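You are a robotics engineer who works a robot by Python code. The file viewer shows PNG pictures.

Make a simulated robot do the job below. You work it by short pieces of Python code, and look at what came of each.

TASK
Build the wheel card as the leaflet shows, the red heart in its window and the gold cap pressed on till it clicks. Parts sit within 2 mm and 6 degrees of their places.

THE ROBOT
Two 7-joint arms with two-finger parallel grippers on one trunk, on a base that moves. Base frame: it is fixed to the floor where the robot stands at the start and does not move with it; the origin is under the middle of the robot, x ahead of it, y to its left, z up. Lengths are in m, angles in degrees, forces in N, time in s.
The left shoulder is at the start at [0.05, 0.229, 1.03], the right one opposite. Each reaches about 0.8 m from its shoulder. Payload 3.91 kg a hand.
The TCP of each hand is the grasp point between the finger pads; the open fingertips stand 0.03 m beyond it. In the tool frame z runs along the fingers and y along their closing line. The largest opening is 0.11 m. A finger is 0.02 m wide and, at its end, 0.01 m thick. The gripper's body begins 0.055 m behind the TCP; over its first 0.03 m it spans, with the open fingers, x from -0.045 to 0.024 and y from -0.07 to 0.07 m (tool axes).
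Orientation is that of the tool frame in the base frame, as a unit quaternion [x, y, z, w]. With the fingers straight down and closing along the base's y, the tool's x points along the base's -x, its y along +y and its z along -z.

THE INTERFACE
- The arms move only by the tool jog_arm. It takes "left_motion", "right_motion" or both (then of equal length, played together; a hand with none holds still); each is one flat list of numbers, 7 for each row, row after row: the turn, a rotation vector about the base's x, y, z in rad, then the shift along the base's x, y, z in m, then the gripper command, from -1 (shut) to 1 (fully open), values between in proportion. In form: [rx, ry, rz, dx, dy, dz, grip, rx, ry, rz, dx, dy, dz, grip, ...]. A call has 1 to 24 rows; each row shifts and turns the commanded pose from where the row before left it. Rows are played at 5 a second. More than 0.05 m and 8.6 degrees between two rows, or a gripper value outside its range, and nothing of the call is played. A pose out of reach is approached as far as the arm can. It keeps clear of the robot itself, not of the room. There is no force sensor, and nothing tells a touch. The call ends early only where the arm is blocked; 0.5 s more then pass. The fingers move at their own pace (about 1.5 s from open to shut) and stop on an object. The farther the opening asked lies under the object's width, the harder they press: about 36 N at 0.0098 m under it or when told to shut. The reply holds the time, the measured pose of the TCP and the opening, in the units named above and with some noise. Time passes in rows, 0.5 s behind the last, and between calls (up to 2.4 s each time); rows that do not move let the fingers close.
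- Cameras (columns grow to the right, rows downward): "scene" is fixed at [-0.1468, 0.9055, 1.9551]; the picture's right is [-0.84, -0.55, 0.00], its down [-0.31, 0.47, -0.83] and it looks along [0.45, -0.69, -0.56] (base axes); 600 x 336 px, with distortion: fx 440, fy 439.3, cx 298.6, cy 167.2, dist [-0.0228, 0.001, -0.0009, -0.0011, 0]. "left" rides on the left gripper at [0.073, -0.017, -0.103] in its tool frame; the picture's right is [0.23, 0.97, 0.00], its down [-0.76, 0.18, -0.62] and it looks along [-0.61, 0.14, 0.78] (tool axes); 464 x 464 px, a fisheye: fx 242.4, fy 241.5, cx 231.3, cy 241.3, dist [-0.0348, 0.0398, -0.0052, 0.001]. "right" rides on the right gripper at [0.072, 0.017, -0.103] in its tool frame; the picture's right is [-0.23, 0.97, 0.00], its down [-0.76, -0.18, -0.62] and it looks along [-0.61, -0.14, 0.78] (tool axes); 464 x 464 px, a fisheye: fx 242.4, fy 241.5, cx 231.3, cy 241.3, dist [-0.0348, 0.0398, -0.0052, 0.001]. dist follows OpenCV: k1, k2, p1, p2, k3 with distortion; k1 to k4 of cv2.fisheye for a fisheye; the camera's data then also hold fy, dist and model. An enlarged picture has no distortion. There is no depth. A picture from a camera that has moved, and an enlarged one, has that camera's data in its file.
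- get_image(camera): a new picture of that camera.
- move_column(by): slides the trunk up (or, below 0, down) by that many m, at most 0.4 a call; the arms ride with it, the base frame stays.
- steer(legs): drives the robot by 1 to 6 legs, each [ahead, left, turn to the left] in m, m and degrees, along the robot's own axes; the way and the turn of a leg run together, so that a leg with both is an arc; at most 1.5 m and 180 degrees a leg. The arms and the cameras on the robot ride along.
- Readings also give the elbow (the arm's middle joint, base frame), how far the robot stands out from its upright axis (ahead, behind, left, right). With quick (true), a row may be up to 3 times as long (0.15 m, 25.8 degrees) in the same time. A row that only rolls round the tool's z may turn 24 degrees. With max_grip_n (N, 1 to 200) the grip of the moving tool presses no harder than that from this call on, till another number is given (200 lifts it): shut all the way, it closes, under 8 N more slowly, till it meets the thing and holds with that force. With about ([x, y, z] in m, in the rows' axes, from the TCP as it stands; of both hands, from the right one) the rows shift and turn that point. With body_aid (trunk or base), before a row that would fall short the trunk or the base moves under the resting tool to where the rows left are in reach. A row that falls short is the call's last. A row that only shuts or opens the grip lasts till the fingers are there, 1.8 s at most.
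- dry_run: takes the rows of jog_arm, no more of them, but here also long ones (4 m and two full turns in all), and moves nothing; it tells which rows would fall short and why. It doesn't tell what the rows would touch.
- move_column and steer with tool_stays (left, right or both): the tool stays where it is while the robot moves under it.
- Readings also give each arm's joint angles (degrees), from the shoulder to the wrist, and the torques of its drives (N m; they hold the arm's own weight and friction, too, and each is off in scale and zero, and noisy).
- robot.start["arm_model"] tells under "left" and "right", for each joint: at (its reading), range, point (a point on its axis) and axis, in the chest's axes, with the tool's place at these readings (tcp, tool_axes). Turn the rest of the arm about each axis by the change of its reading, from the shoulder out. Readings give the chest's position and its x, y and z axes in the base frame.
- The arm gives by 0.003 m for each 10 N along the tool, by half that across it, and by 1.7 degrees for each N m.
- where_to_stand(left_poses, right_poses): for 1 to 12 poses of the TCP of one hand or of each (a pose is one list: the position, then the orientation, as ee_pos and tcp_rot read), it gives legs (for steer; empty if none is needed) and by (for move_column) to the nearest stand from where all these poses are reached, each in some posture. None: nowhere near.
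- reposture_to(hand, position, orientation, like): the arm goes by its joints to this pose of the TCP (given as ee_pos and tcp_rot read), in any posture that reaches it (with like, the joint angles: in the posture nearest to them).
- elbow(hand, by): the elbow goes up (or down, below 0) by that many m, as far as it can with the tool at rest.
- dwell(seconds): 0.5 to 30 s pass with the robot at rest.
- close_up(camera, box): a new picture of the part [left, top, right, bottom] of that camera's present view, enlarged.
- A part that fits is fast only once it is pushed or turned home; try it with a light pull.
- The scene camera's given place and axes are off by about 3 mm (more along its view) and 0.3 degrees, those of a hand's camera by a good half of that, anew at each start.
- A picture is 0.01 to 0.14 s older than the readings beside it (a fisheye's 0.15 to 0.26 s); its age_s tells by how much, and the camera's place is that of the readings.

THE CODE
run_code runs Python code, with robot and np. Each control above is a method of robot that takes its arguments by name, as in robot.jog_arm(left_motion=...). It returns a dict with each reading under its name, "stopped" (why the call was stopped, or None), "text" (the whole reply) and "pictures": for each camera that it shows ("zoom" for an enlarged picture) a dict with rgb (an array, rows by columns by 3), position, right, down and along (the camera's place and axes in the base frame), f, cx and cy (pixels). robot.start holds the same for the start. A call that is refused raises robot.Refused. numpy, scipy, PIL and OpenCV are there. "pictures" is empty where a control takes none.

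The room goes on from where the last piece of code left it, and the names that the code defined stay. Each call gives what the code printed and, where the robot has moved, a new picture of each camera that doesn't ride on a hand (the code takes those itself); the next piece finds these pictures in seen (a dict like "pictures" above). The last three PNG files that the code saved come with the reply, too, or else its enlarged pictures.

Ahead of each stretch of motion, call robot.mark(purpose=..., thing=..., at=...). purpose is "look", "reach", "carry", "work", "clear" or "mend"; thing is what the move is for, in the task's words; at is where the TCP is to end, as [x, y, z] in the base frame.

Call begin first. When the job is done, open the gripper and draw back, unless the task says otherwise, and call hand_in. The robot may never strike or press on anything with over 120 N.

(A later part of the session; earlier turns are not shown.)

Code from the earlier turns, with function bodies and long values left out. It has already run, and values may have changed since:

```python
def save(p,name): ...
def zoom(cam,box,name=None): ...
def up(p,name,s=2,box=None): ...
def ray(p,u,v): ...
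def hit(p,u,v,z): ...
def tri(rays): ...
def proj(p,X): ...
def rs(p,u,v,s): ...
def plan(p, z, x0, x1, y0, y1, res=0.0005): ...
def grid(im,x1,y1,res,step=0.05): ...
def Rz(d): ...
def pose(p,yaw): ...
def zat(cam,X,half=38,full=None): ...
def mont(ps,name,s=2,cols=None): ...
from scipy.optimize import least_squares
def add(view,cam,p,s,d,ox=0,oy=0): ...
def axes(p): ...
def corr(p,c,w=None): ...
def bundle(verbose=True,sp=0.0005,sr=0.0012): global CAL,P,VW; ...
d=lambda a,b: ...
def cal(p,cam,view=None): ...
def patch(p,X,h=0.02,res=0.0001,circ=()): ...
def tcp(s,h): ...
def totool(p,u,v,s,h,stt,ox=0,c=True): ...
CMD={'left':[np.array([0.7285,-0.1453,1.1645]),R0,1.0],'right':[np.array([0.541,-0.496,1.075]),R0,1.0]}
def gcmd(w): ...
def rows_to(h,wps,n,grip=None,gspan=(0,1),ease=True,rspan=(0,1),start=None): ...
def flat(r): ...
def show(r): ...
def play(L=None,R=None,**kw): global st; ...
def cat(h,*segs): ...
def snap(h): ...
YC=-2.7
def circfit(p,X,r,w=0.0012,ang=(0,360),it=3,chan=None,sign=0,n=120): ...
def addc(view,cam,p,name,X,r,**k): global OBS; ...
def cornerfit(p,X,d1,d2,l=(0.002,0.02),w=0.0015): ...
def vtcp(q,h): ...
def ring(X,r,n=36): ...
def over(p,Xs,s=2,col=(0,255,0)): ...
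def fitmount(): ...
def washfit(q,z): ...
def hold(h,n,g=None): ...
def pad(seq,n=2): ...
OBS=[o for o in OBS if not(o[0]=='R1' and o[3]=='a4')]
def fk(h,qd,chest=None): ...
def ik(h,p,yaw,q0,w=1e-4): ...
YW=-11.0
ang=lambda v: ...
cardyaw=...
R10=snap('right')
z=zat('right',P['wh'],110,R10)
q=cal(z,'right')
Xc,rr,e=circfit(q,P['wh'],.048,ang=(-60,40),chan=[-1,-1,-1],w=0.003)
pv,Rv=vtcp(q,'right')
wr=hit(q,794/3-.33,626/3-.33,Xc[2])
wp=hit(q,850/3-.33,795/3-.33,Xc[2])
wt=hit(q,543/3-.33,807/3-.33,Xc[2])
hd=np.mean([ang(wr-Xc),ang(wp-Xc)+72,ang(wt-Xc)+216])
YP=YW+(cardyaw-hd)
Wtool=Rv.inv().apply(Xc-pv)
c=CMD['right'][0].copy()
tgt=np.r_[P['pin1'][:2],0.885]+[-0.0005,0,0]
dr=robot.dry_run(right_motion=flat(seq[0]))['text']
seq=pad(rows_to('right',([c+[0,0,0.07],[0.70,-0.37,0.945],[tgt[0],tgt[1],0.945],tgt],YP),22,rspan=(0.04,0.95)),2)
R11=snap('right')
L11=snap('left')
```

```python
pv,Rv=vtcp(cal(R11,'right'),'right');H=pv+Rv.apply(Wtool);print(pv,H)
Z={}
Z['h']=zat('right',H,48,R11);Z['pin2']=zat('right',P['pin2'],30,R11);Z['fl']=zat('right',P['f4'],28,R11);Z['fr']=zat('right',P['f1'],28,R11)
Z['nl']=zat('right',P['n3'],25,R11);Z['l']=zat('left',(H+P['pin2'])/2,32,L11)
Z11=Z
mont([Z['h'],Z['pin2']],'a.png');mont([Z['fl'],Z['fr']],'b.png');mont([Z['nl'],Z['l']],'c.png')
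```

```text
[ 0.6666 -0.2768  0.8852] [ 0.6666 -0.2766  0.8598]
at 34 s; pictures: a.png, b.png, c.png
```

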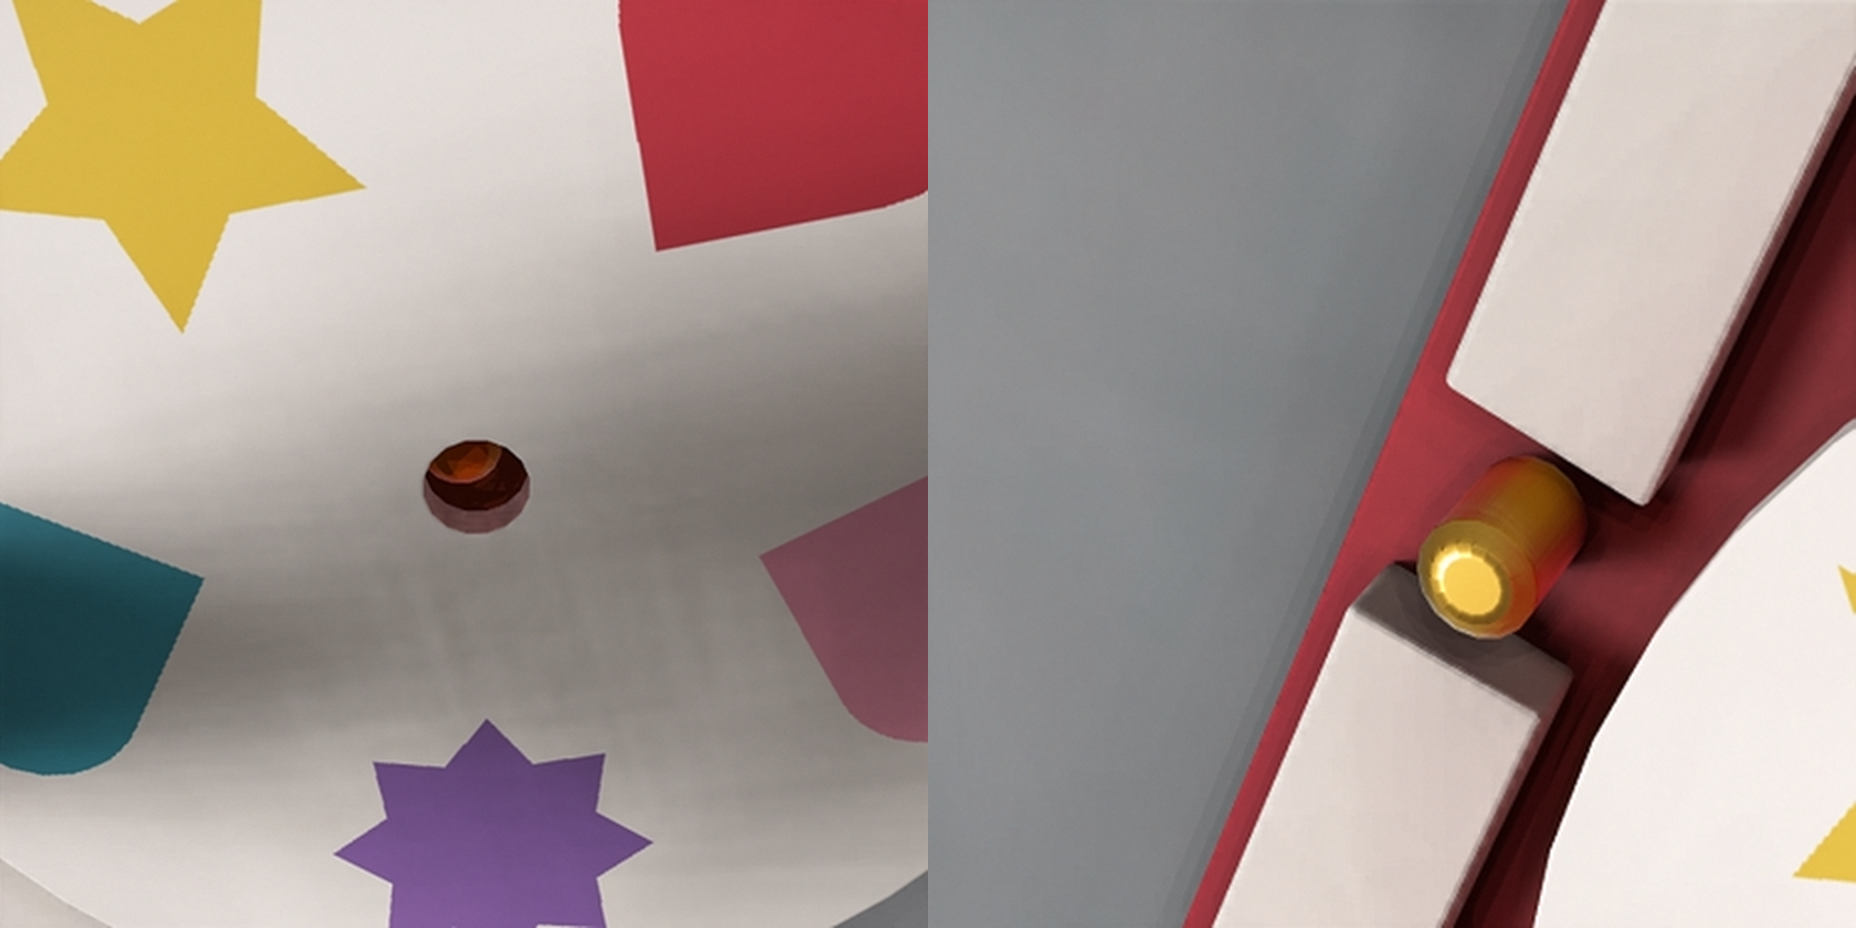

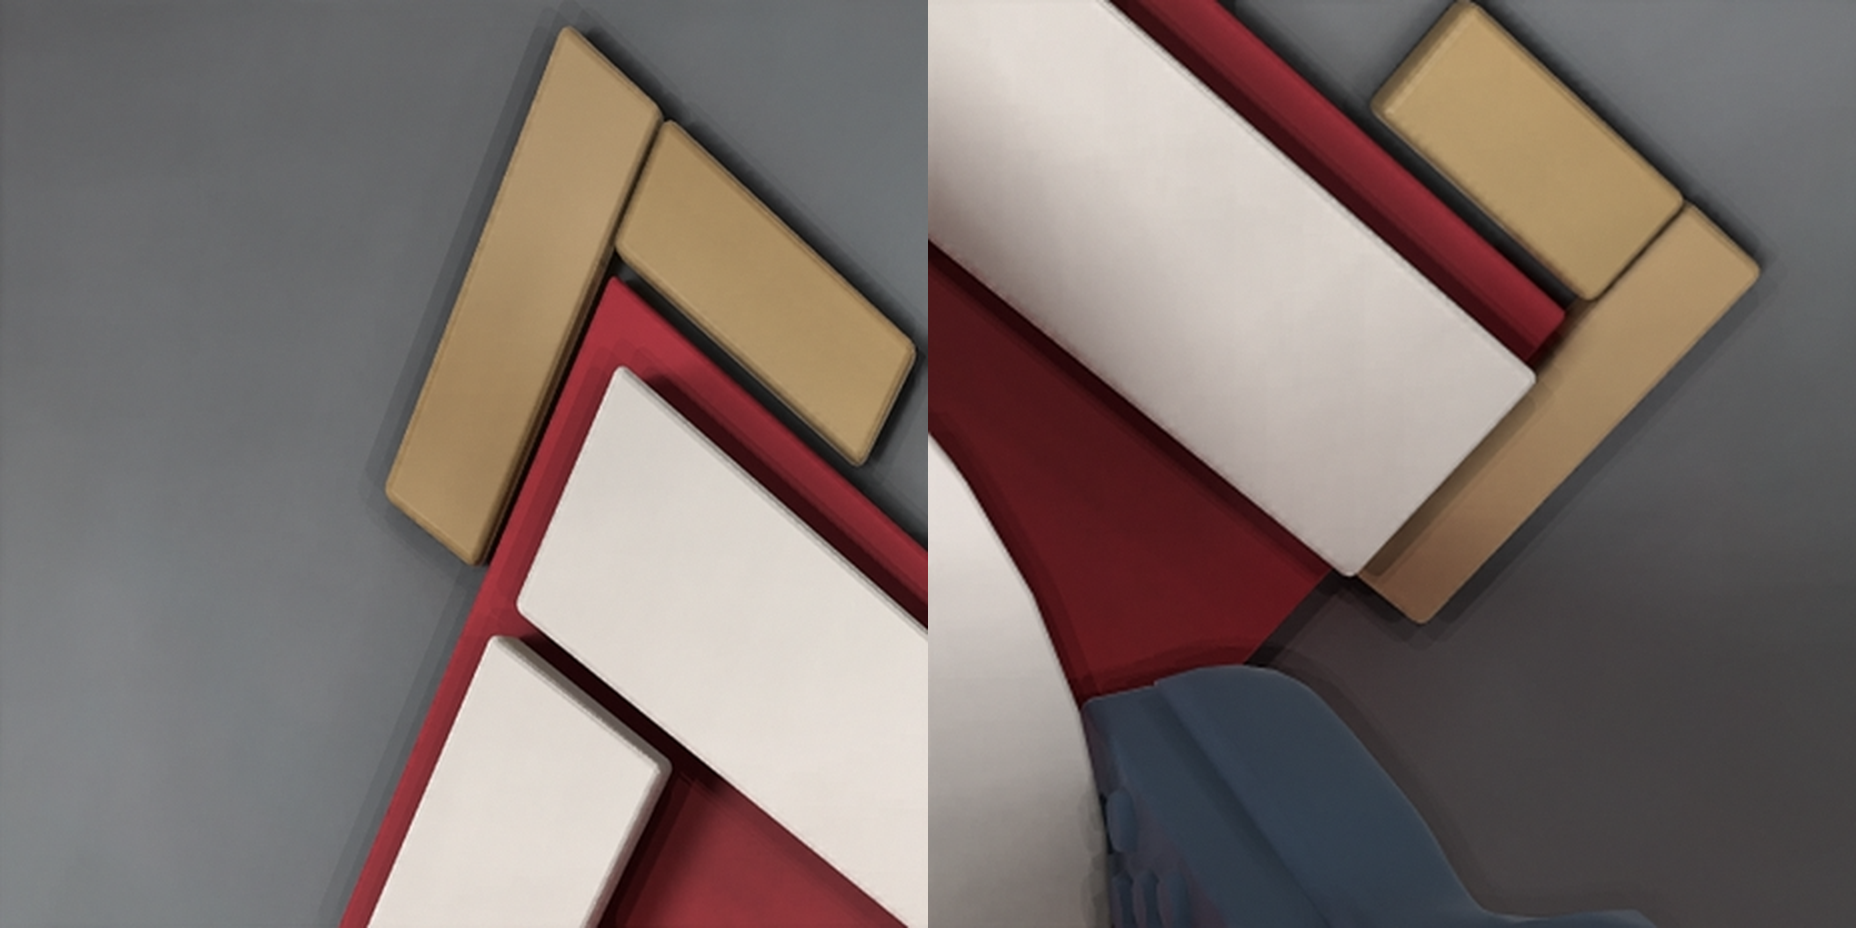

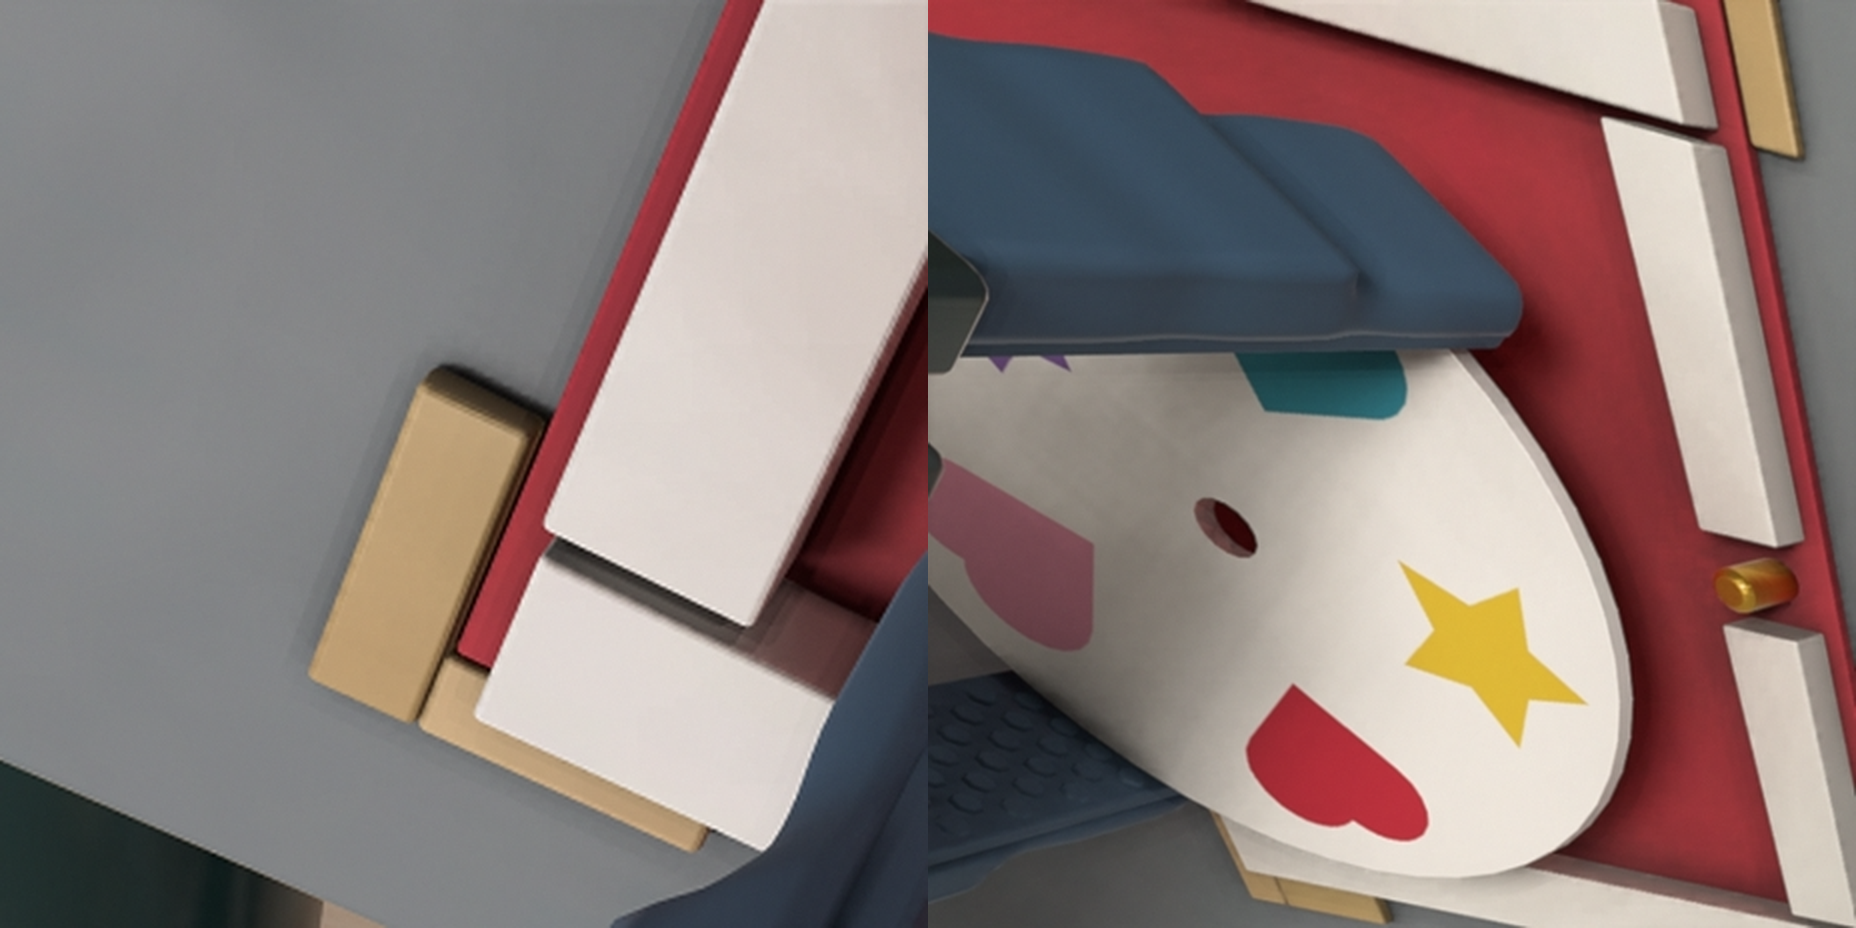

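```python
add('R11','right',Z['pin2'],2,dict(pin2=(1470,586),b2=(1446,384),b1=(1641,507),a3=(1349,607),a4=(1535,717)),928)
add('R11','right',Z['fl'],2,dict(f3=(618,367),f4=(516,608),b3=(492,636),b4=(666,769),cFL=(613,275)))
add('R11','right',Z['fr'],2,dict(f2=(1537,378),f1=(1350,578)),928)
add('R11','right',Z['nl'],2,dict(a2=(543,527),a1=(747,628),n3=(545,558),n2=(474,717),cNL=(457,652)))
add('R11','right',Z['h'],2,dict(Hh=(476.5,486.5),Hred=(657,251),Hteal=(204,578),Hpink=(759,555),Hsc=(367,187),Hsd=(183,333)))
add('L8','left',Z['l'],2,dict(Hh=(1226,528),Hred=(1293,684),Hteal=(1266,410),Hpink=(1094,545),Hsc=(1406,664),Hsd=(1398,560),pin2=(1730,589),a1=(1602,117),a2=(1694,142),a4=(1701,528),a3=(1773,545),b1=(1724,624),b2=(1797,641),b4=(1793,914),n3=(1680,121)),928)
OBS=[o for o in OBS if not(o[0]=='R8' and o[3]=='b1')]
bundle(sp=0.0006,sr=0.0025);fitmount()
for k in ['pin1','pin2','Hh','Hred','Hteal','Hpink','Hsc','Hsd','n1']: print(k,P[k])
q=cal(Z['h'],'right','R11');pv,Rv=vtcp(q,'right');print('vtcp',pv,np.degrees((Rv*CMD['right'][1].inv()).as_rotvec()),'hole in tool',Rv.inv().apply(P['Hh']-pv),Wtool)
print('pin-hole',P['pin1']-P['Hh'],'heart',np.mean([ang(P['Hred']-P['Hh']),ang(P['Hpink']-P['Hh'])+72,(ang(P['Hteal']-P['Hh'])+216+180)%360-180]))
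print(d('Hred','Hteal'),d('wred','wteal'),d('Hpink','Hteal'),d('wpink','wteal'))
mont([over(q,[ring(P['Hh'],.0036),ring(P['pin1'],.002),ring(P['pin1']-[0,0,.001],.003)],5)[900:1500,900:1500]],'a.png',1.5)
```

```text
cost 125.76873080778917 594
left [-0.0335 -1.9515 -0.1882] [0.114  0.055  0.1198]
right [-0.9837 -0.2549 -1.4836] [ 0.2562 -0.0265  0.0734]
scene [ 0.0431  1.106  -1.3077] [ 0.0045 -0.0436  0.0161]
L0 [-0.0903 -0.6243 -0.1432] [ 0.0449  0.1282 -0.0184]
L1 [-0.1958 -0.148   0.7307] [-0.0403 -0.0879  0.0182]
L2 [ 0.0899  0.06   -0.3097] [0.1871 0.054  0.0687]
L4 [-0.2313  0.6273 -0.1307] [0.0211 0.1723 0.0325]
L5 [ 0.3112  0.3388 -0.4497] [-0.0072 -0.0919 -0.0766]
L8 [-0.0731 -0.3081  0.3715] [-0.0574  0.002  -0.0734]
R1 [0.2796 0.0959 0.181 ] [-0.0202 -0.0757 -0.0948]
R11 [ 0.2387  0.1734 -0.5677] [ 0.0951 -0.013  -0.0401]
R8 [-0.2838 -0.2447  0.5106] [0.4837 0.1211 0.053 ]
bad [('L1', 'n3', array([-1.1, -1.5])), ('L1', 'b1', array([ 1.2, -0.2])), ('L1', 'b4', array([-0.2,  1.4])), ('R1', 'a1', array([ 1.3, -0.1])), ('R1', 'b4', array([-0.6,  1.2])), ('R1', 'cNR', array([0.4, 1.7])), ('L0', 'pin2', array([-1.4,  1.4])), ('L1', 'cap', array([-1.6, -0.2])), ('R1', 'a3', array([-1.2,  0.2])), ('R1', 'n4', array([-1.7, -0.2])), ('R8', 'pin1', array([-0.1,  1.2])), ('L8', 'n2', array([-0.6, -1.4])), ('L8', 'wpink', array([-1.3, -0.5])), ('R11', 'a4', array([ 1.3, -0.1])), ('R11', 'n3', array([-2. , -0.1])), ('L8', 'a2', array([-1.5, -0.3])), ('L8', 'a3', array([1.7, 0.5]))]
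left [ 0.0735 -0.0176 -0.1023] [0.1419 0.0259 0.1173] [0.0097 0.0555] [ 0.1 -0.6 -0.   0.6 -0.5  0.4  0.4 -0.5]
right [ 0.0725  0.0156 -0.104 ] [ 0.2443 -0.079   0.1377] [0.0095 0.0552] [ 0.5  0.6 -0.7 -0.8 -0.2 -0.8  0.3  1.1]
pin1 [ 0.6644 -0.2756  0.848 ]
pin2 [ 0.6671 -0.2178  0.8443]
Hh [ 0.6679 -0.275   0.8593]
Hred [ 0.688  -0.2758  0.8596]
Hteal [ 0.652  -0.2627  0.8591]
Hpink [ 0.6734 -0.2941  0.8596]
Hsc [ 0.6821 -0.2585  0.859 ]
Hsd [ 0.6678 -0.2532  0.8593]
n1 [ 0.5955 -0.3114  0.8397]
vtcp [ 0.6678 -0.2752  0.8843] [-0.1124 -0.0748  0.1417] hole in tool [ 0.0002 -0.0001  0.025 ] [ 0.0002 -0.0003  0.0254]
pin-hole [-0.0035 -0.0006 -0.0113] heart -2.009929522673671
38.27 38.35 38.03 38.23
at 34 s; pictures: a.png
```

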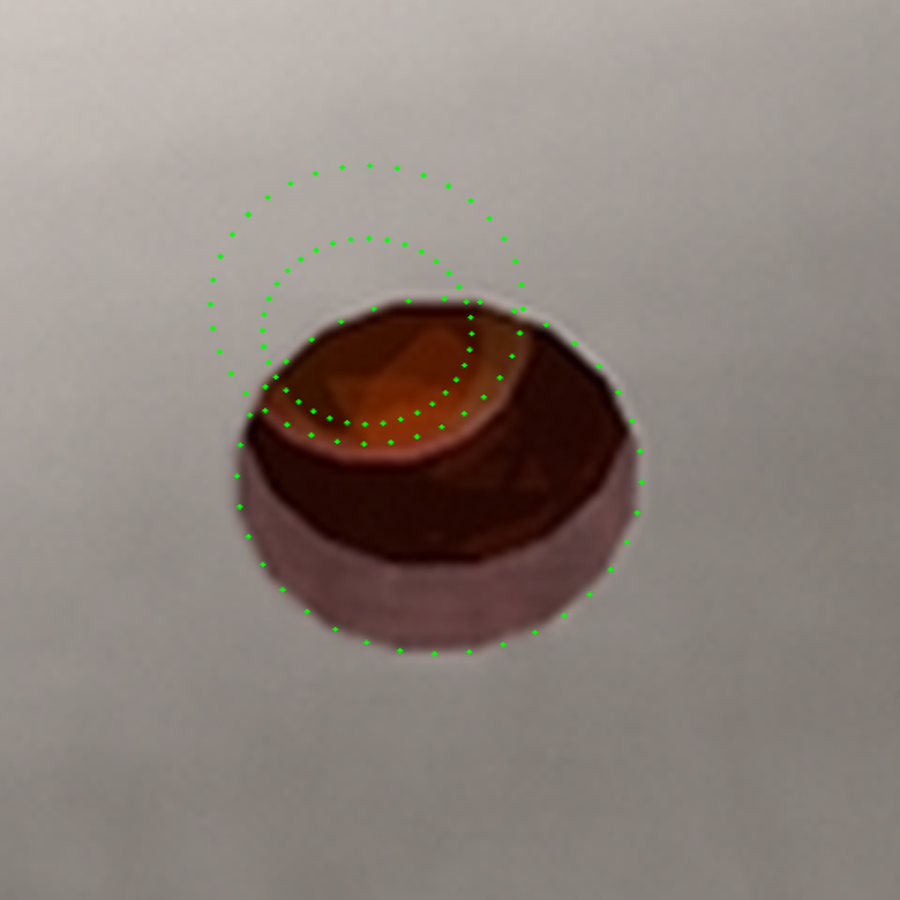

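```python
Wtool=Rv.inv().apply(P['Hh']-pv)
YP2=YP-0.6
tgt=CMD['right'][0]+[-0.0036,-0.0007,-0.0066]
play(R=pad(rows_to('right',([tgt],YP2),3),2))
R12=snap('right');L12=snap('left')
pv,Rv=vtcp(cal(R12,'right','R11'),'right');H=pv+Rv.apply(Wtool);print(pv,H,P['pin1']-H)
Z={}
Z['h']=zat('right',H,30,R12);Z['pin2']=zat('right',P['pin2'],30,R12);Z['fl']=zat('right',P['f4'],28,R12);Z['fr']=zat('right',P['f1'],28,R12)
Z['l']=zat('left',(H+P['pin2'])/2,32,L12)
mont([Z['h'],Z['pin2']],'a.png');mont([Z['fl'],Z['fr']],'b.png');mont([Z['l']],'c.png')
```

```text
t 35.3 stopped None
left [ 0.6803 -0.0462  0.9807] cmd [ 0.68  -0.045  0.98 ] open 0.11 roterr [-0.11  0.   -0.05] [122.9, 39.8, -108.5, 98.1, -65.0, 90.0, -128.5] [11.29, -2.98, 5.02, -2.37, 0.22, 0.09, 0.17]
right [ 0.6624 -0.2759  0.8783] cmd [ 0.662  -0.276   0.8784] open 0.095 roterr [-0.26  0.02  0.3 ] [118.3, 18.4, -117.8, 98.8, -64.8, 70.0, 25.3] [13.24, 0.79, 5.39, -2.61, 0.02, 0.02, -0.04]
right cam [ 0.7263 -0.2394  0.9808] in tool(meas) [ 0.071   0.0184 -0.1027] in tool(cmd) [ 0.0718  0.0179 -0.1024] along [-0.6077 -0.1358  0.7824]
left cam [ 0.6073 -0.0581  1.0823] in tool(meas) [ 0.0723 -0.0156 -0.1016] in tool(cmd) [ 0.072  -0.0165 -0.1023] along [-0.6079  0.139   0.7817]
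[ 0.6644 -0.277   0.877 ] [ 0.6646 -0.2768  0.852 ] [-0.0001  0.0011 -0.004 ]
at 35 s; pictures: scene, a.png, b.png, c.png
```

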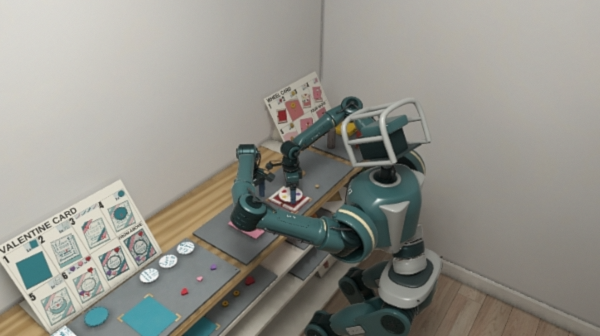

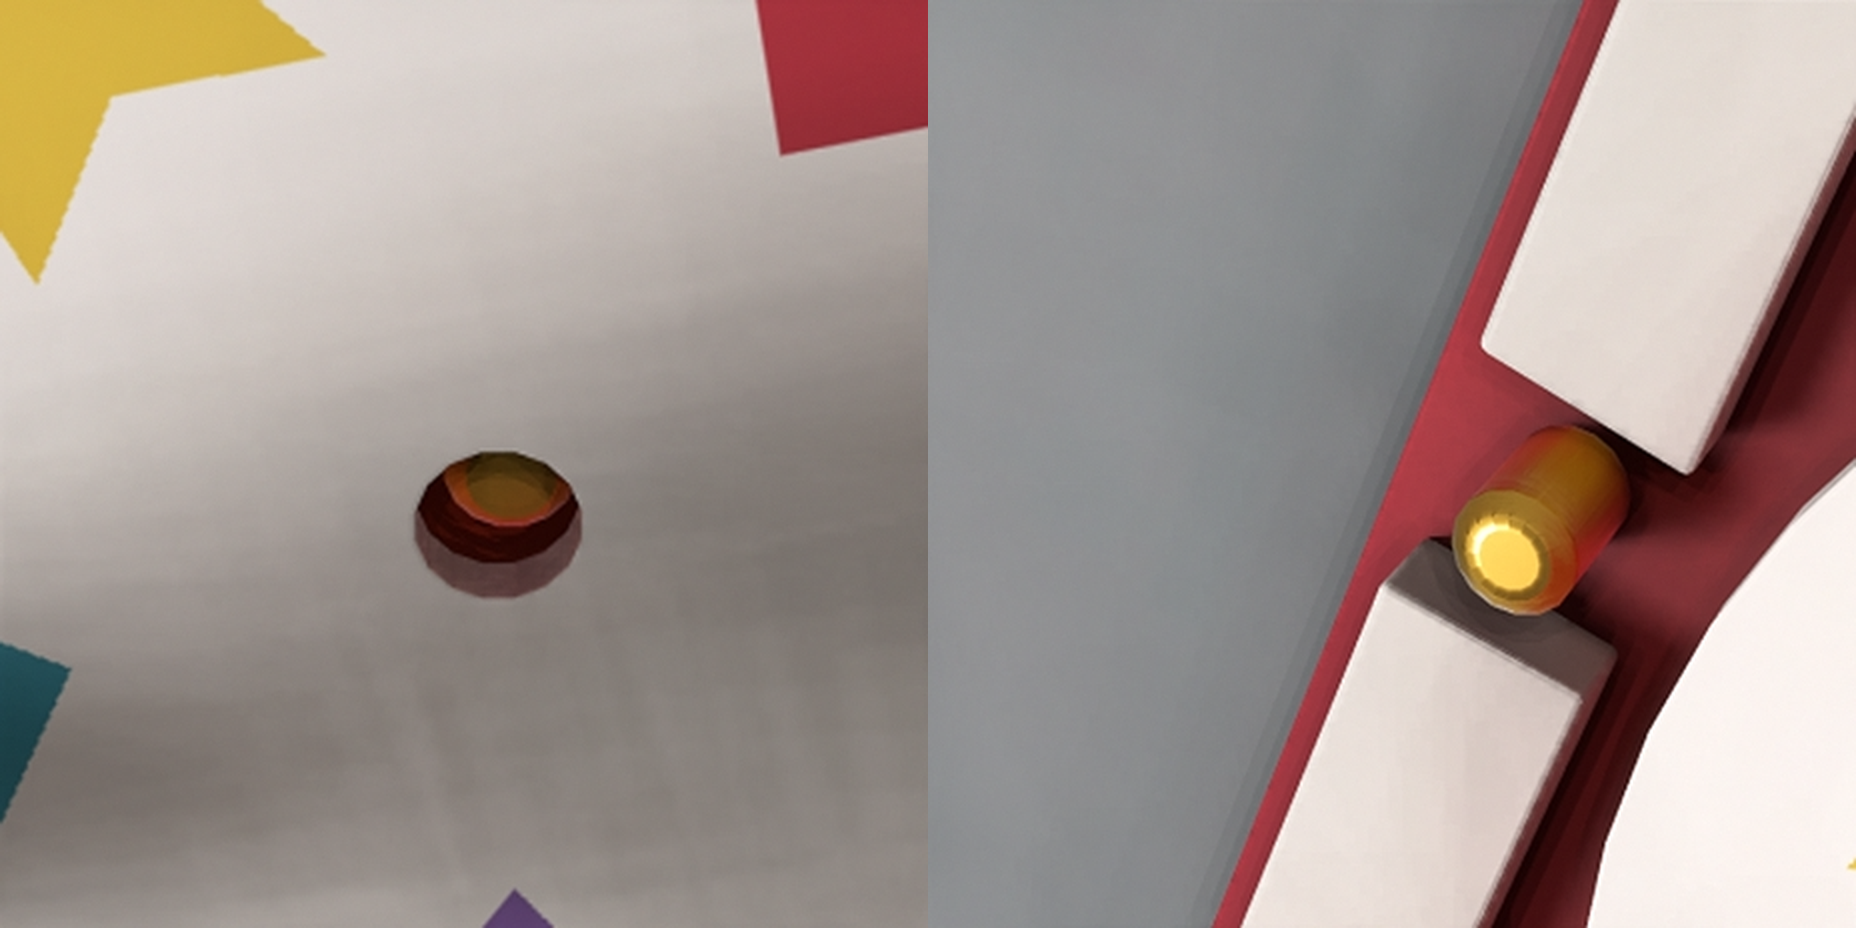

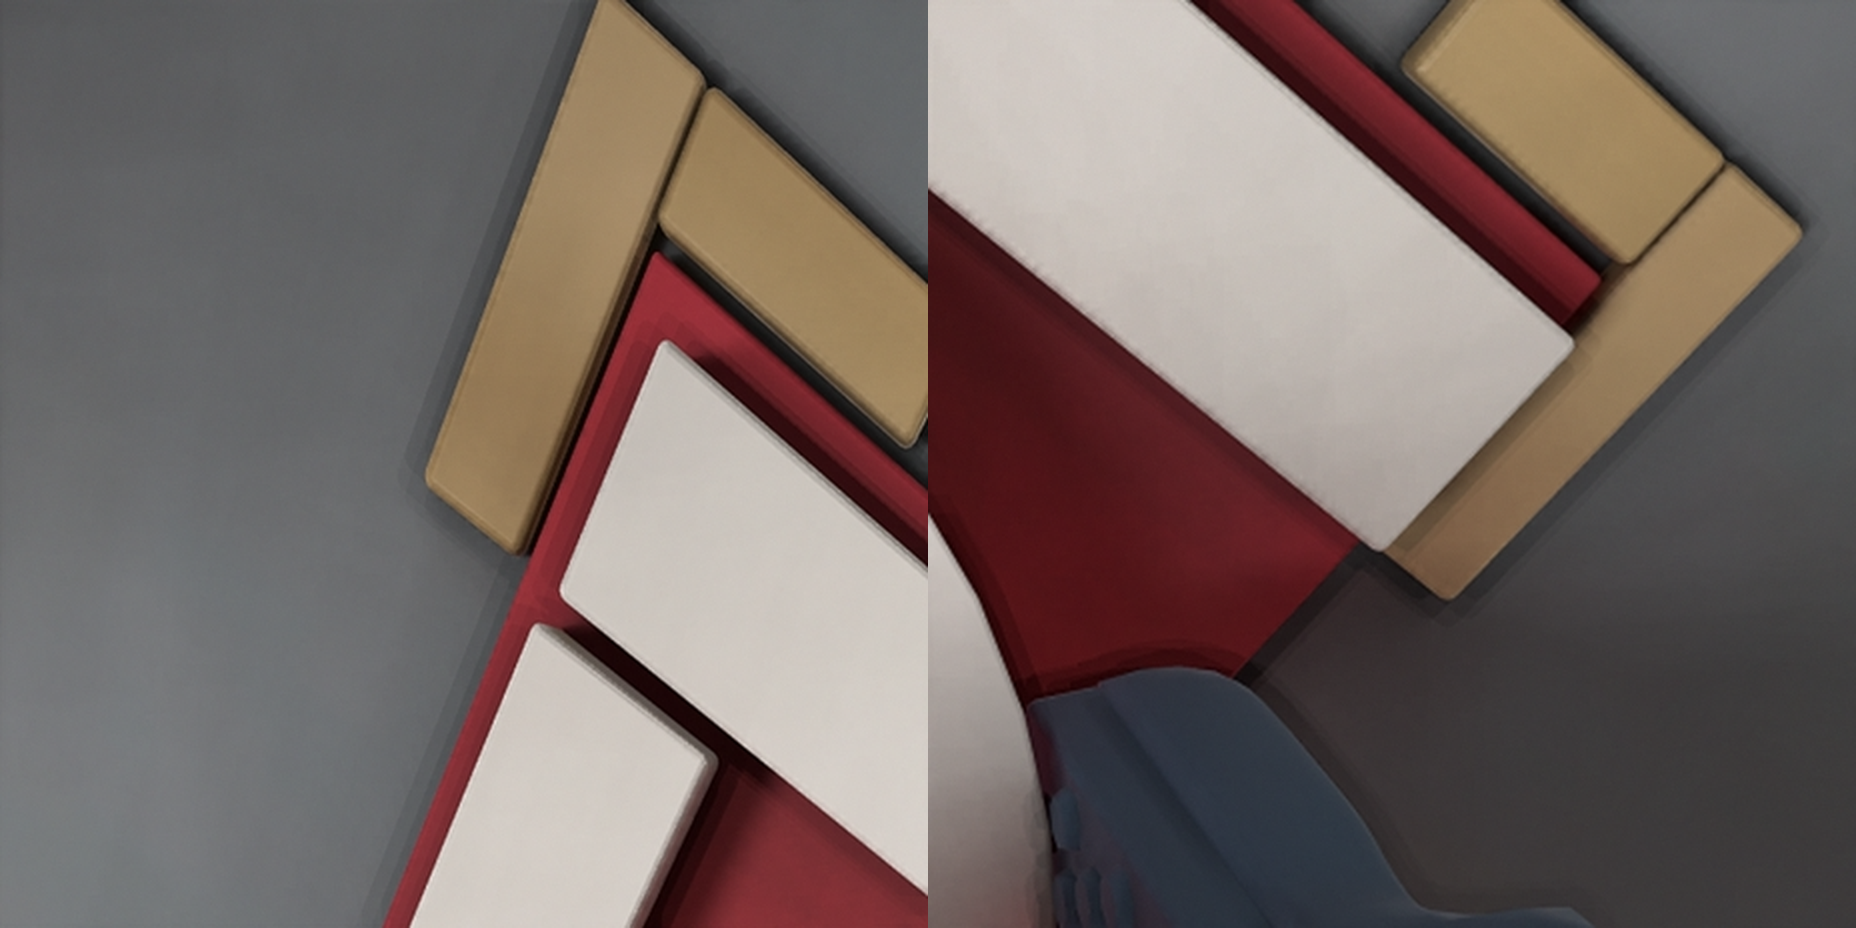

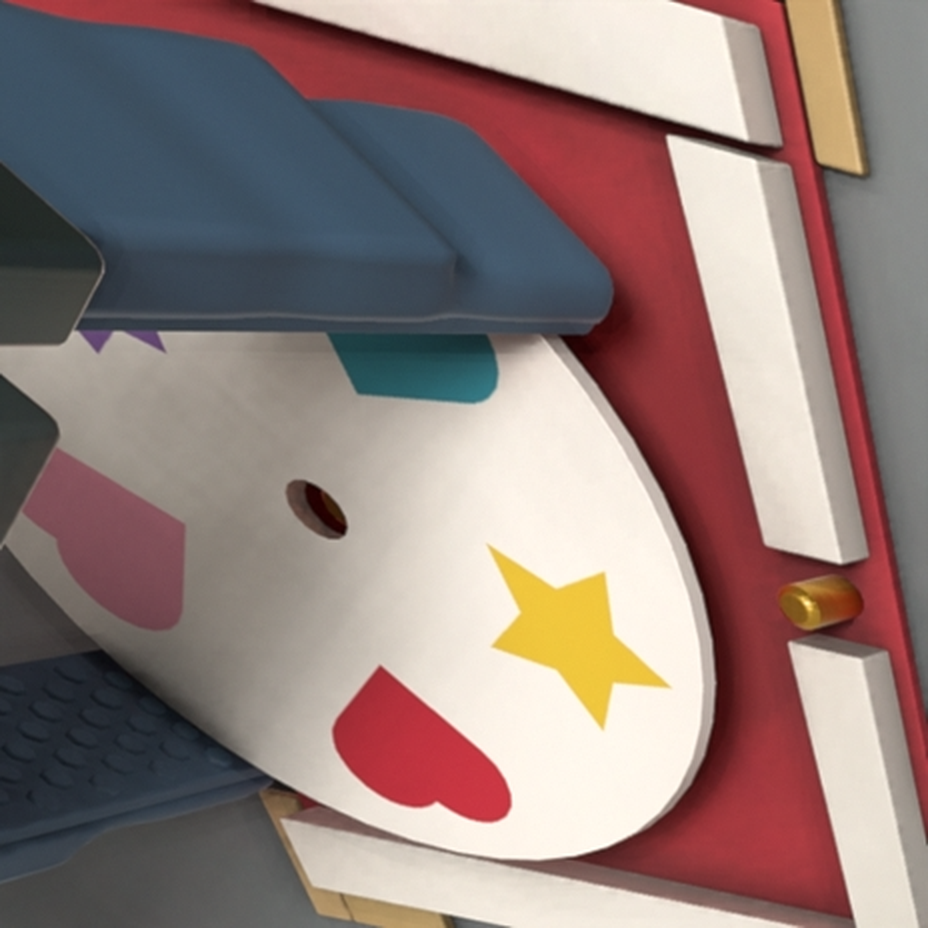

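```python
def pnp(cam,items,model=None):
    model=model or P; ob=[]
    for p,s,dct,ox in items:
        for k,(u,v) in dct.items(): ob.append((p,k,(u-ox+.5)/s-.5,(v+.5)/s-.5))
    def f(w): return np.r_[np.concatenate([(proj(corr(p,CAL[cam],w),model[k])-[u,v])/1.0 for p,k,u,v in ob]),w[:3]/.0007,w[3:]/.003]
    s=least_squares(f,np.zeros(6),x_scale=.001,loss='soft_l1');print('pnp',s.x[:3]*1000,np.degrees(s.x[3:]),'res',s.fun[:-6].round(1));return s.x
def px(u,v,s=2,ox=0): return (u-ox+.5)/s-.5,(v+.5)/s-.5
w=pnp('right',[(Z['pin2'],2,dict(pin2=(1507,560),b2=(1479,348),b1=(1686,476),a3=(1384,586),a4=(1579,700)),928),(Z['fl'],2,dict(f3=(662,340),f4=(559,595),b3=(534,624),b4=(712,764),cFL=(656,250)),0),(Z['fr'],2,dict(f2=(1576,343),f1=(1380,552)),928)])
q=corr(Z['h'],CAL['right'],w);ql=cal(Z['l'],'left','L8')
Hn,e=tri([ray(q,*px(498.5,524.5)),ray(ql,*px(317,509))]);print(Hn,e)
pv,Rv=vtcp(q,'right');print(Rv.inv().apply(Hn-pv),Wtool)
Hn2=hit(q,*px(498.5,524.5),pv[2]-Wtool[2])
pin=hit(q,*px(509,467),P['pin1'][2]-.0008)
print('model',P['pin1']-Hn,P['pin1']-Hn2,'seen',pin-Hn2)
print('heart',ang(hit(q,*px(781,155),Hn2[2])-Hn2),ang(hit(q,*px(515,889),Hn2[2])-Hn2)+144)
```

```text
pnp [0.0055 2.0186 0.3132] [-0.0424  0.0121 -0.0756] res [ 0.2  0.3  0.3  0.2 -0.4  0.4 -1.4 -0.8  0.2 -1.1 -0.1  1.   0.1 -0.1
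  0.1 -0.1 -0.1 -1.9 -0.2  0.6  0.2  0.   0.4  0.1]
[ 0.6643 -0.2752  0.8532] [np.float64(0.00012328541815064762), np.float64(0.00012328541815079637)]
[ 0.0003 -0.0001  0.0248] [ 0.0002 -0.0001  0.025 ]
model [ 0.0001 -0.0004 -0.0052] [ 0.0001 -0.0005 -0.005 ] seen [-0.0001 -0.0007 -0.0058]
heart -3.0857413811869057 -2.786914126382669
at 35 s; pictures: none, as the robot has not moved
```

```python
c=CMD['right'][0].copy()
a=c+[0,-0.0005,-0.0008]; tgt=c+[0,-0.0005,-0.0143]
play(R=pad(cat('right',((([a],YP2),1),{}),((([tgt],YP2),6),{})),2))
R13=snap('right');L13=snap('left')
Wf=np.r_[P['pin1'][:2],0.8387]
z=zat('right',Wf,105,R13);zl=zat('left',(Wf+P['pin2'])/2,34,L13)
ov=[ring(Wf,.048,60),ring(P['pin1'],.002,12),np.array([P[k] for k in 'a1 a2 a3 a4 b1 b2 b3 b4 pin2 f1 f2 f3 f4'.split()])]
mont([over(corr(z,CAL['right'],w),ov),over(cal(zl,'left','L8'),ov)],'a.png',1)
```

```text
t 37.2 stopped None
left [ 0.6803 -0.0462  0.9807] cmd [ 0.68  -0.045  0.98 ] open 0.11 roterr [-0.11  0.   -0.05] [122.9, 39.8, -108.5, 98.1, -65.0, 90.0, -128.5] [11.24, -2.95, 4.91, -2.44, 0.22, 0.05, 0.18]
right [ 0.6622 -0.2771  0.8652] cmd [ 0.662  -0.2765  0.8641] open 0.095 roterr [-0.26  0.02  0.3 ] [117.0, 18.3, -118.7, 99.1, -66.2, 68.6, 25.8] [13.39, 0.1, 5.33, -2.51, 0.0, 0.0, -0.01]
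right cam [ 0.7258 -0.2398  0.9676] in tool(meas) [ 0.0713  0.0176 -0.1026] in tool(cmd) [ 0.0715  0.0175 -0.1035] along [-0.6085 -0.136   0.7817]
left cam [ 0.6073 -0.058   1.0823] in tool(meas) [ 0.0723 -0.0155 -0.1016] in tool(cmd) [ 0.072  -0.0164 -0.1023] along [-0.6079  0.139   0.7817]
at 37 s; pictures: scene, a.png
```

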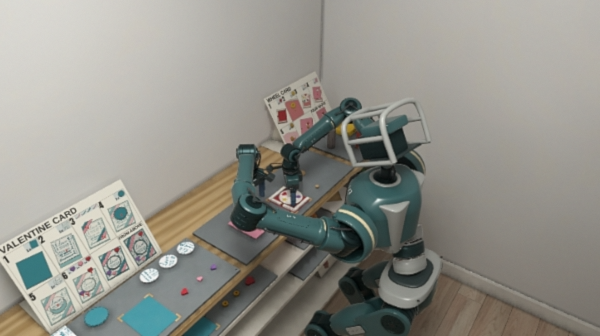

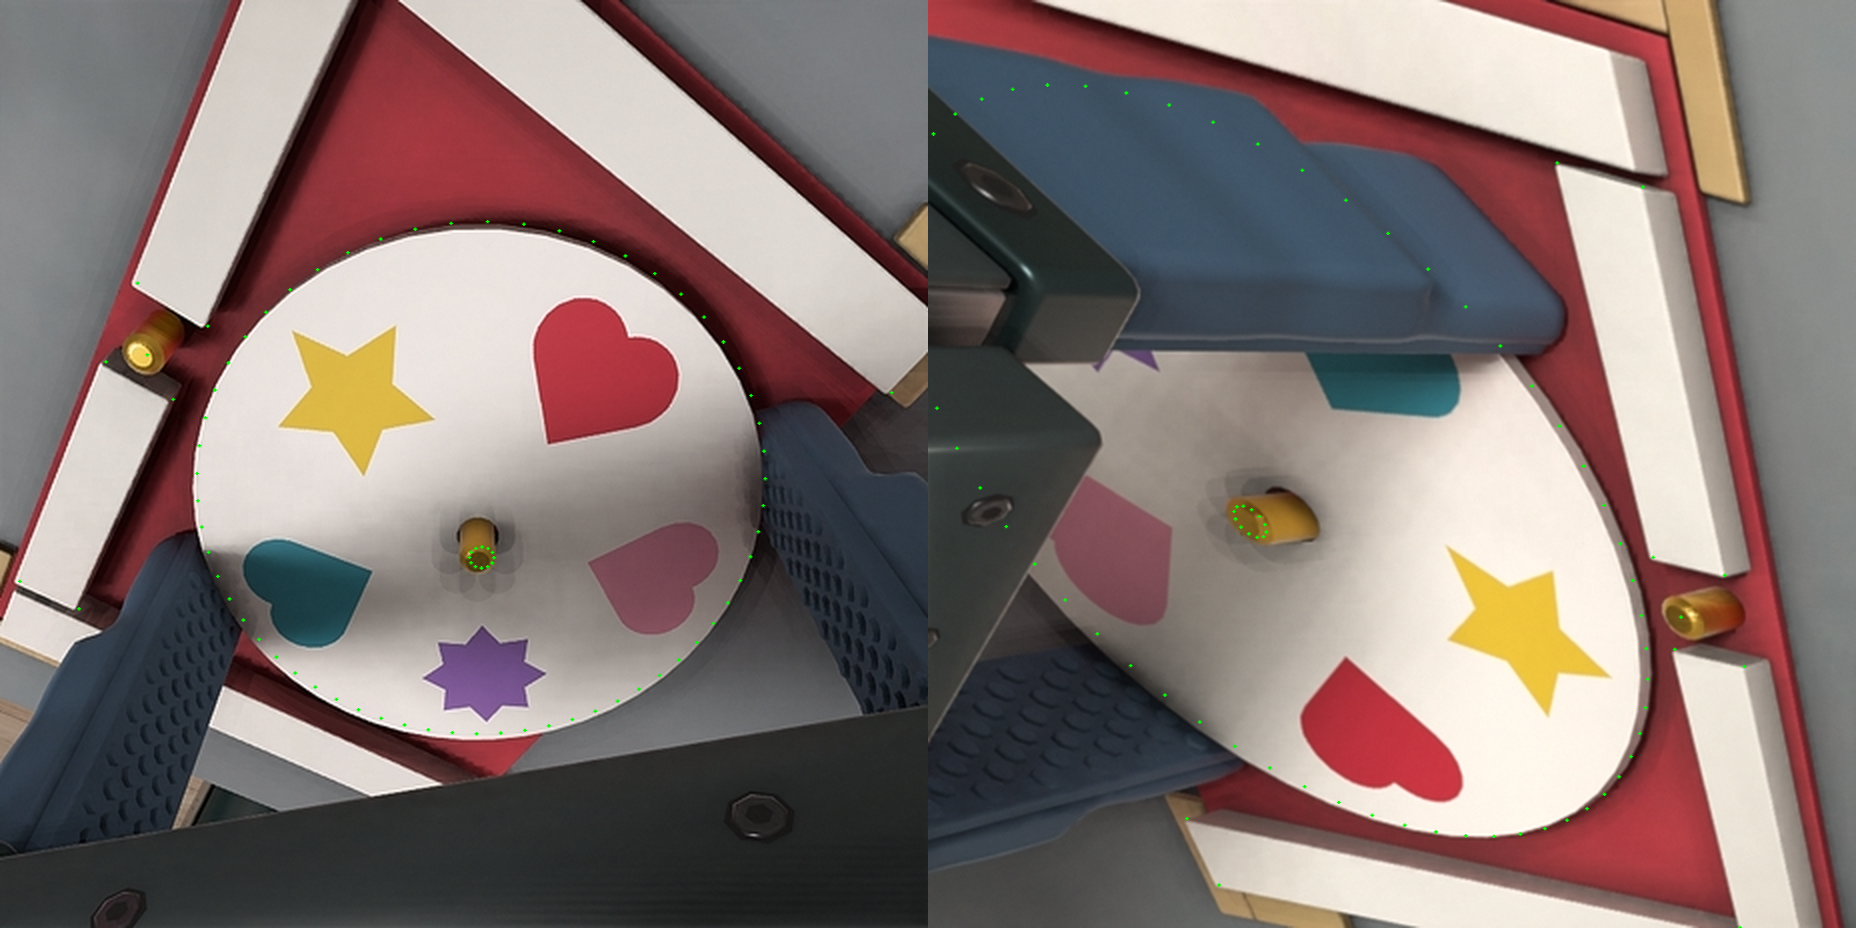

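```python
cyaw=np.mean([ang(P['h2']-P['h1'])-90,ang(P['vFL']-P['vNL']),ang(P['vFR']-P['vNR'])]);Rk=Rz(cyaw)
print(cyaw,[ (k,(Rk.inv().apply(P[k]-P['h1'])*1000).round(1)) for k in('vNR','vNL','vFL','vFR','h2')],P['h1'])
G=P['h1']+Rk.apply([0.040,0.012,0])
pvL,RvL=vtcp(cal(L13,'left','L8'),'left');offL=CMD['left'][0]-pvL;print('offL',offL)
c=CMD['right'][0].copy()
robot.mark(purpose='clear',thing='wheel',at=[0.65,-0.485,0.96])
play(R=hold('right',1,gcmd(0.103)))
play(R=rows_to('right',([c+[0,0,0.025]],YP2),3,ease=False))
c=CMD['right'][0].copy()
tL=np.r_[G[:2],P['h1'][2]+0.03+0.007]+offL
robot.mark(purpose='reach',thing='pink cover',at=[float(tL[0]),float(tL[1]),0.865])
sR=pad(rows_to('right',([c+[0,0,0.06],[0.655,-0.38,0.96],[0.65,-0.485,0.96]],YC),22,grip=gcmd(0.04),gspan=(0.2,0.8)),2)
sL=pad(rows_to('left',([[tL[0],tL[1],0.96],tL],YC),20),4)
print(np.degrees(np.abs(sR[0][:,2]).max()))
play(L=sL,R=sR)
L14=snap('left');R14=snap('right')
up(L14,'a.png',2);up(R14,'b.png',2)
```

```text
-2.752844378060102 [('vNR', array([-70. , -41.9,   0. ])), ('vNL', array([-70. ,  66.1,   0. ])), ('vFL', array([70.2, 66.2,  0. ])), ('vFR', array([ 70.1, -41.9,   0. ])), ('h2', array([ 0. , 58.1,  0. ]))] [ 0.6978 -0.0687  0.8402]
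offL [0.0001 0.0001 0.0007]
t 37.8 stopped None
left [ 0.6802 -0.0462  0.9807] cmd [ 0.68  -0.045  0.98 ] open 0.11 roterr [-0.11  0.   -0.05] [122.9, 39.8, -108.5, 98.1, -65.0, 90.0, -128.5] [11.3, -2.84, 5.03, -2.43, 0.21, 0.08, 0.18]
right [ 0.6622 -0.2771  0.8652] cmd [ 0.662  -0.2765  0.8641] open 0.1031 roterr [-0.21 -0.09 -0.21] [117.1, 18.2, -118.7, 99.1, -66.1, 68.6, 26.3] [13.71, -0.11, 5.28, -2.44, -0.02, -0.02, 0.01]
t 38.8 stopped None
left [ 0.6803 -0.0462  0.9807] cmd [ 0.68  -0.045  0.98 ] open 0.11 roterr [-0.11  0.   -0.05] [122.9, 39.8, -108.5, 98.1, -65.0, 90.0, -128.5] [11.27, -2.94, 5.01, -2.38, 0.23, 0.06, 0.17]
right [ 0.6633 -0.2769  0.8902] cmd [ 0.662  -0.2765  0.8891] open 0.1031 roterr [-0.21 -0.09 -0.21] [119.2, 18.9, -116.8, 98.6, -64.0, 71.5, 25.5] [13.3, 0.74, 5.39, -2.91, 0.01, 0.03, -0.04]
8.033387061895095
t 43.7 stopped None
left [ 0.7386 -0.0593  0.8777] cmd [ 0.7384 -0.0586  0.8779] open 0.11 roterr [-0.11  0.   -0.05] [110.1, 32.8, -112.7, 87.7, -72.4, 79.4, -132.7] [12.75, -1.47, 5.2, -1.53, 0.17, 0.08, 0.16]
right [ 0.6512 -0.4859  0.96  ] cmd [ 0.65  -0.485  0.96 ] open 0.0403 roterr [ 0.11 -0.   -0.05] [118.8, 56.3, -104.0, 107.0, -71.9, 95.1, -127.7] [10.77, -3.07, 5.98, -1.71, 0.01, 0.08, -0.01]
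left cam [ 0.6655 -0.0723  0.9806] in tool(meas) [ 0.0724 -0.0167 -0.1029] in tool(cmd) [ 0.0722 -0.0172 -0.1027] along [-0.6084  0.1377  0.7816]
right cam [ 0.5791 -0.4667  1.0637] in tool(meas) [ 0.0729  0.0159 -0.1037] in tool(cmd) [ 0.0717  0.0149 -0.1037] along [-0.6062 -0.1381  0.7833]
at 44 s; pictures: scene, a.png, b.png
```

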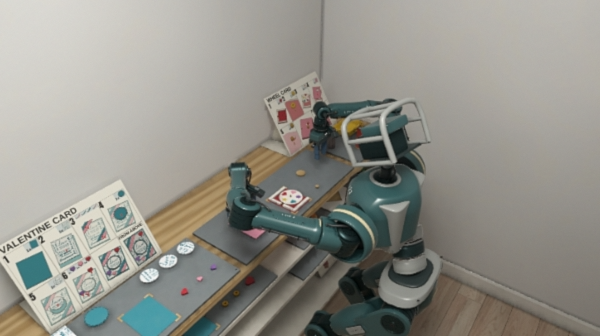

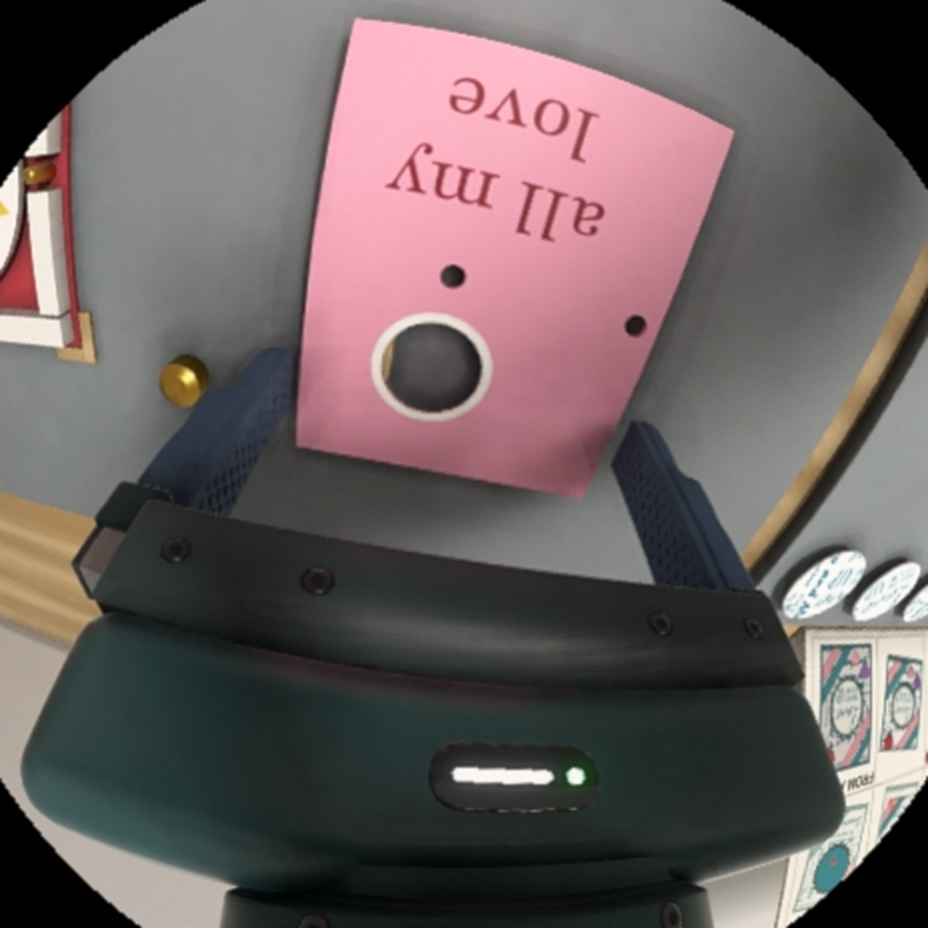

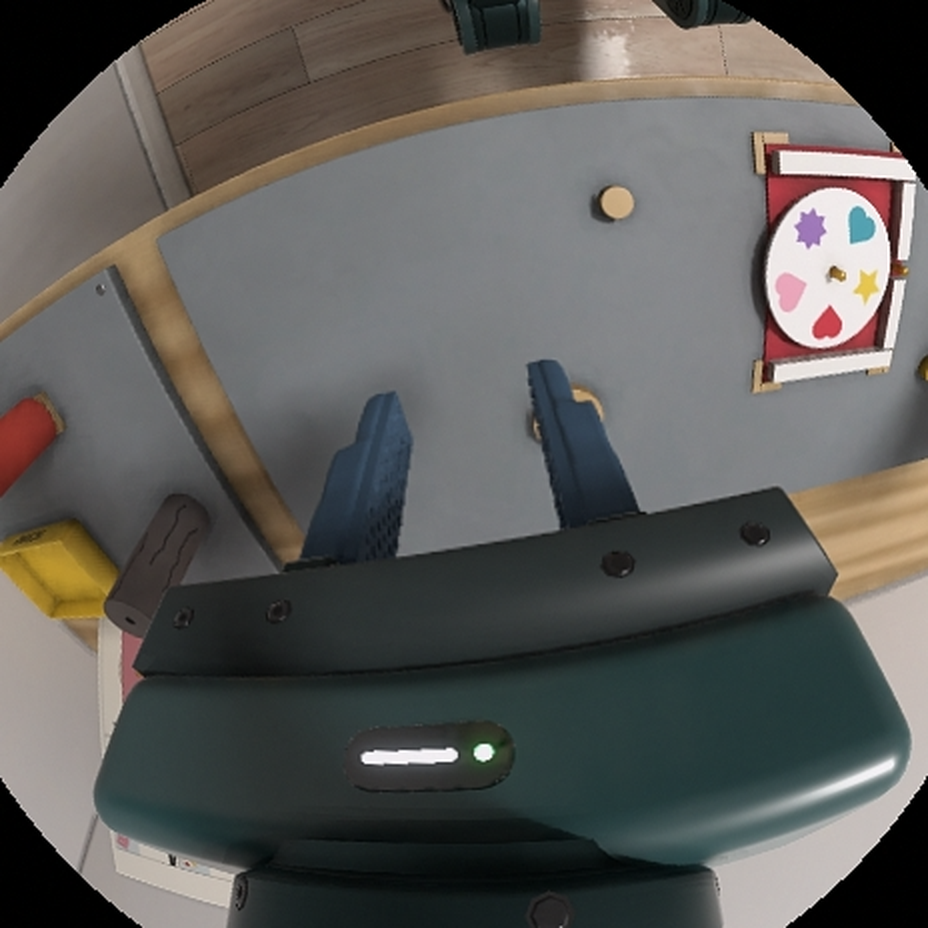

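```python
Z={}
Z['fr']=zat('left',P['vFR']-[0.015,0,0],45,L14);Z['fl']=zat('left',P['vFL']-[0.015,0,0],45,L14)
Z['nr']=zat('left',P['vNR'],20,L14);Z['nl']=zat('left',P['vNL'],25,L14);Z['h']=zat('left',(P['h1']+P['h2'])/2,60,L14)
Z['r']=zat('right',P['pin1']+[0.01,0,0],45,R14)
Z14=Z
mont([Z['fr'],Z['fl']],'a.png');mont([Z['nr'],Z['nl']],'b.png');mont([Z['h'],Z['r']],'c.png')
```

```text
at 44 s; pictures: a.png, b.png, c.png
```

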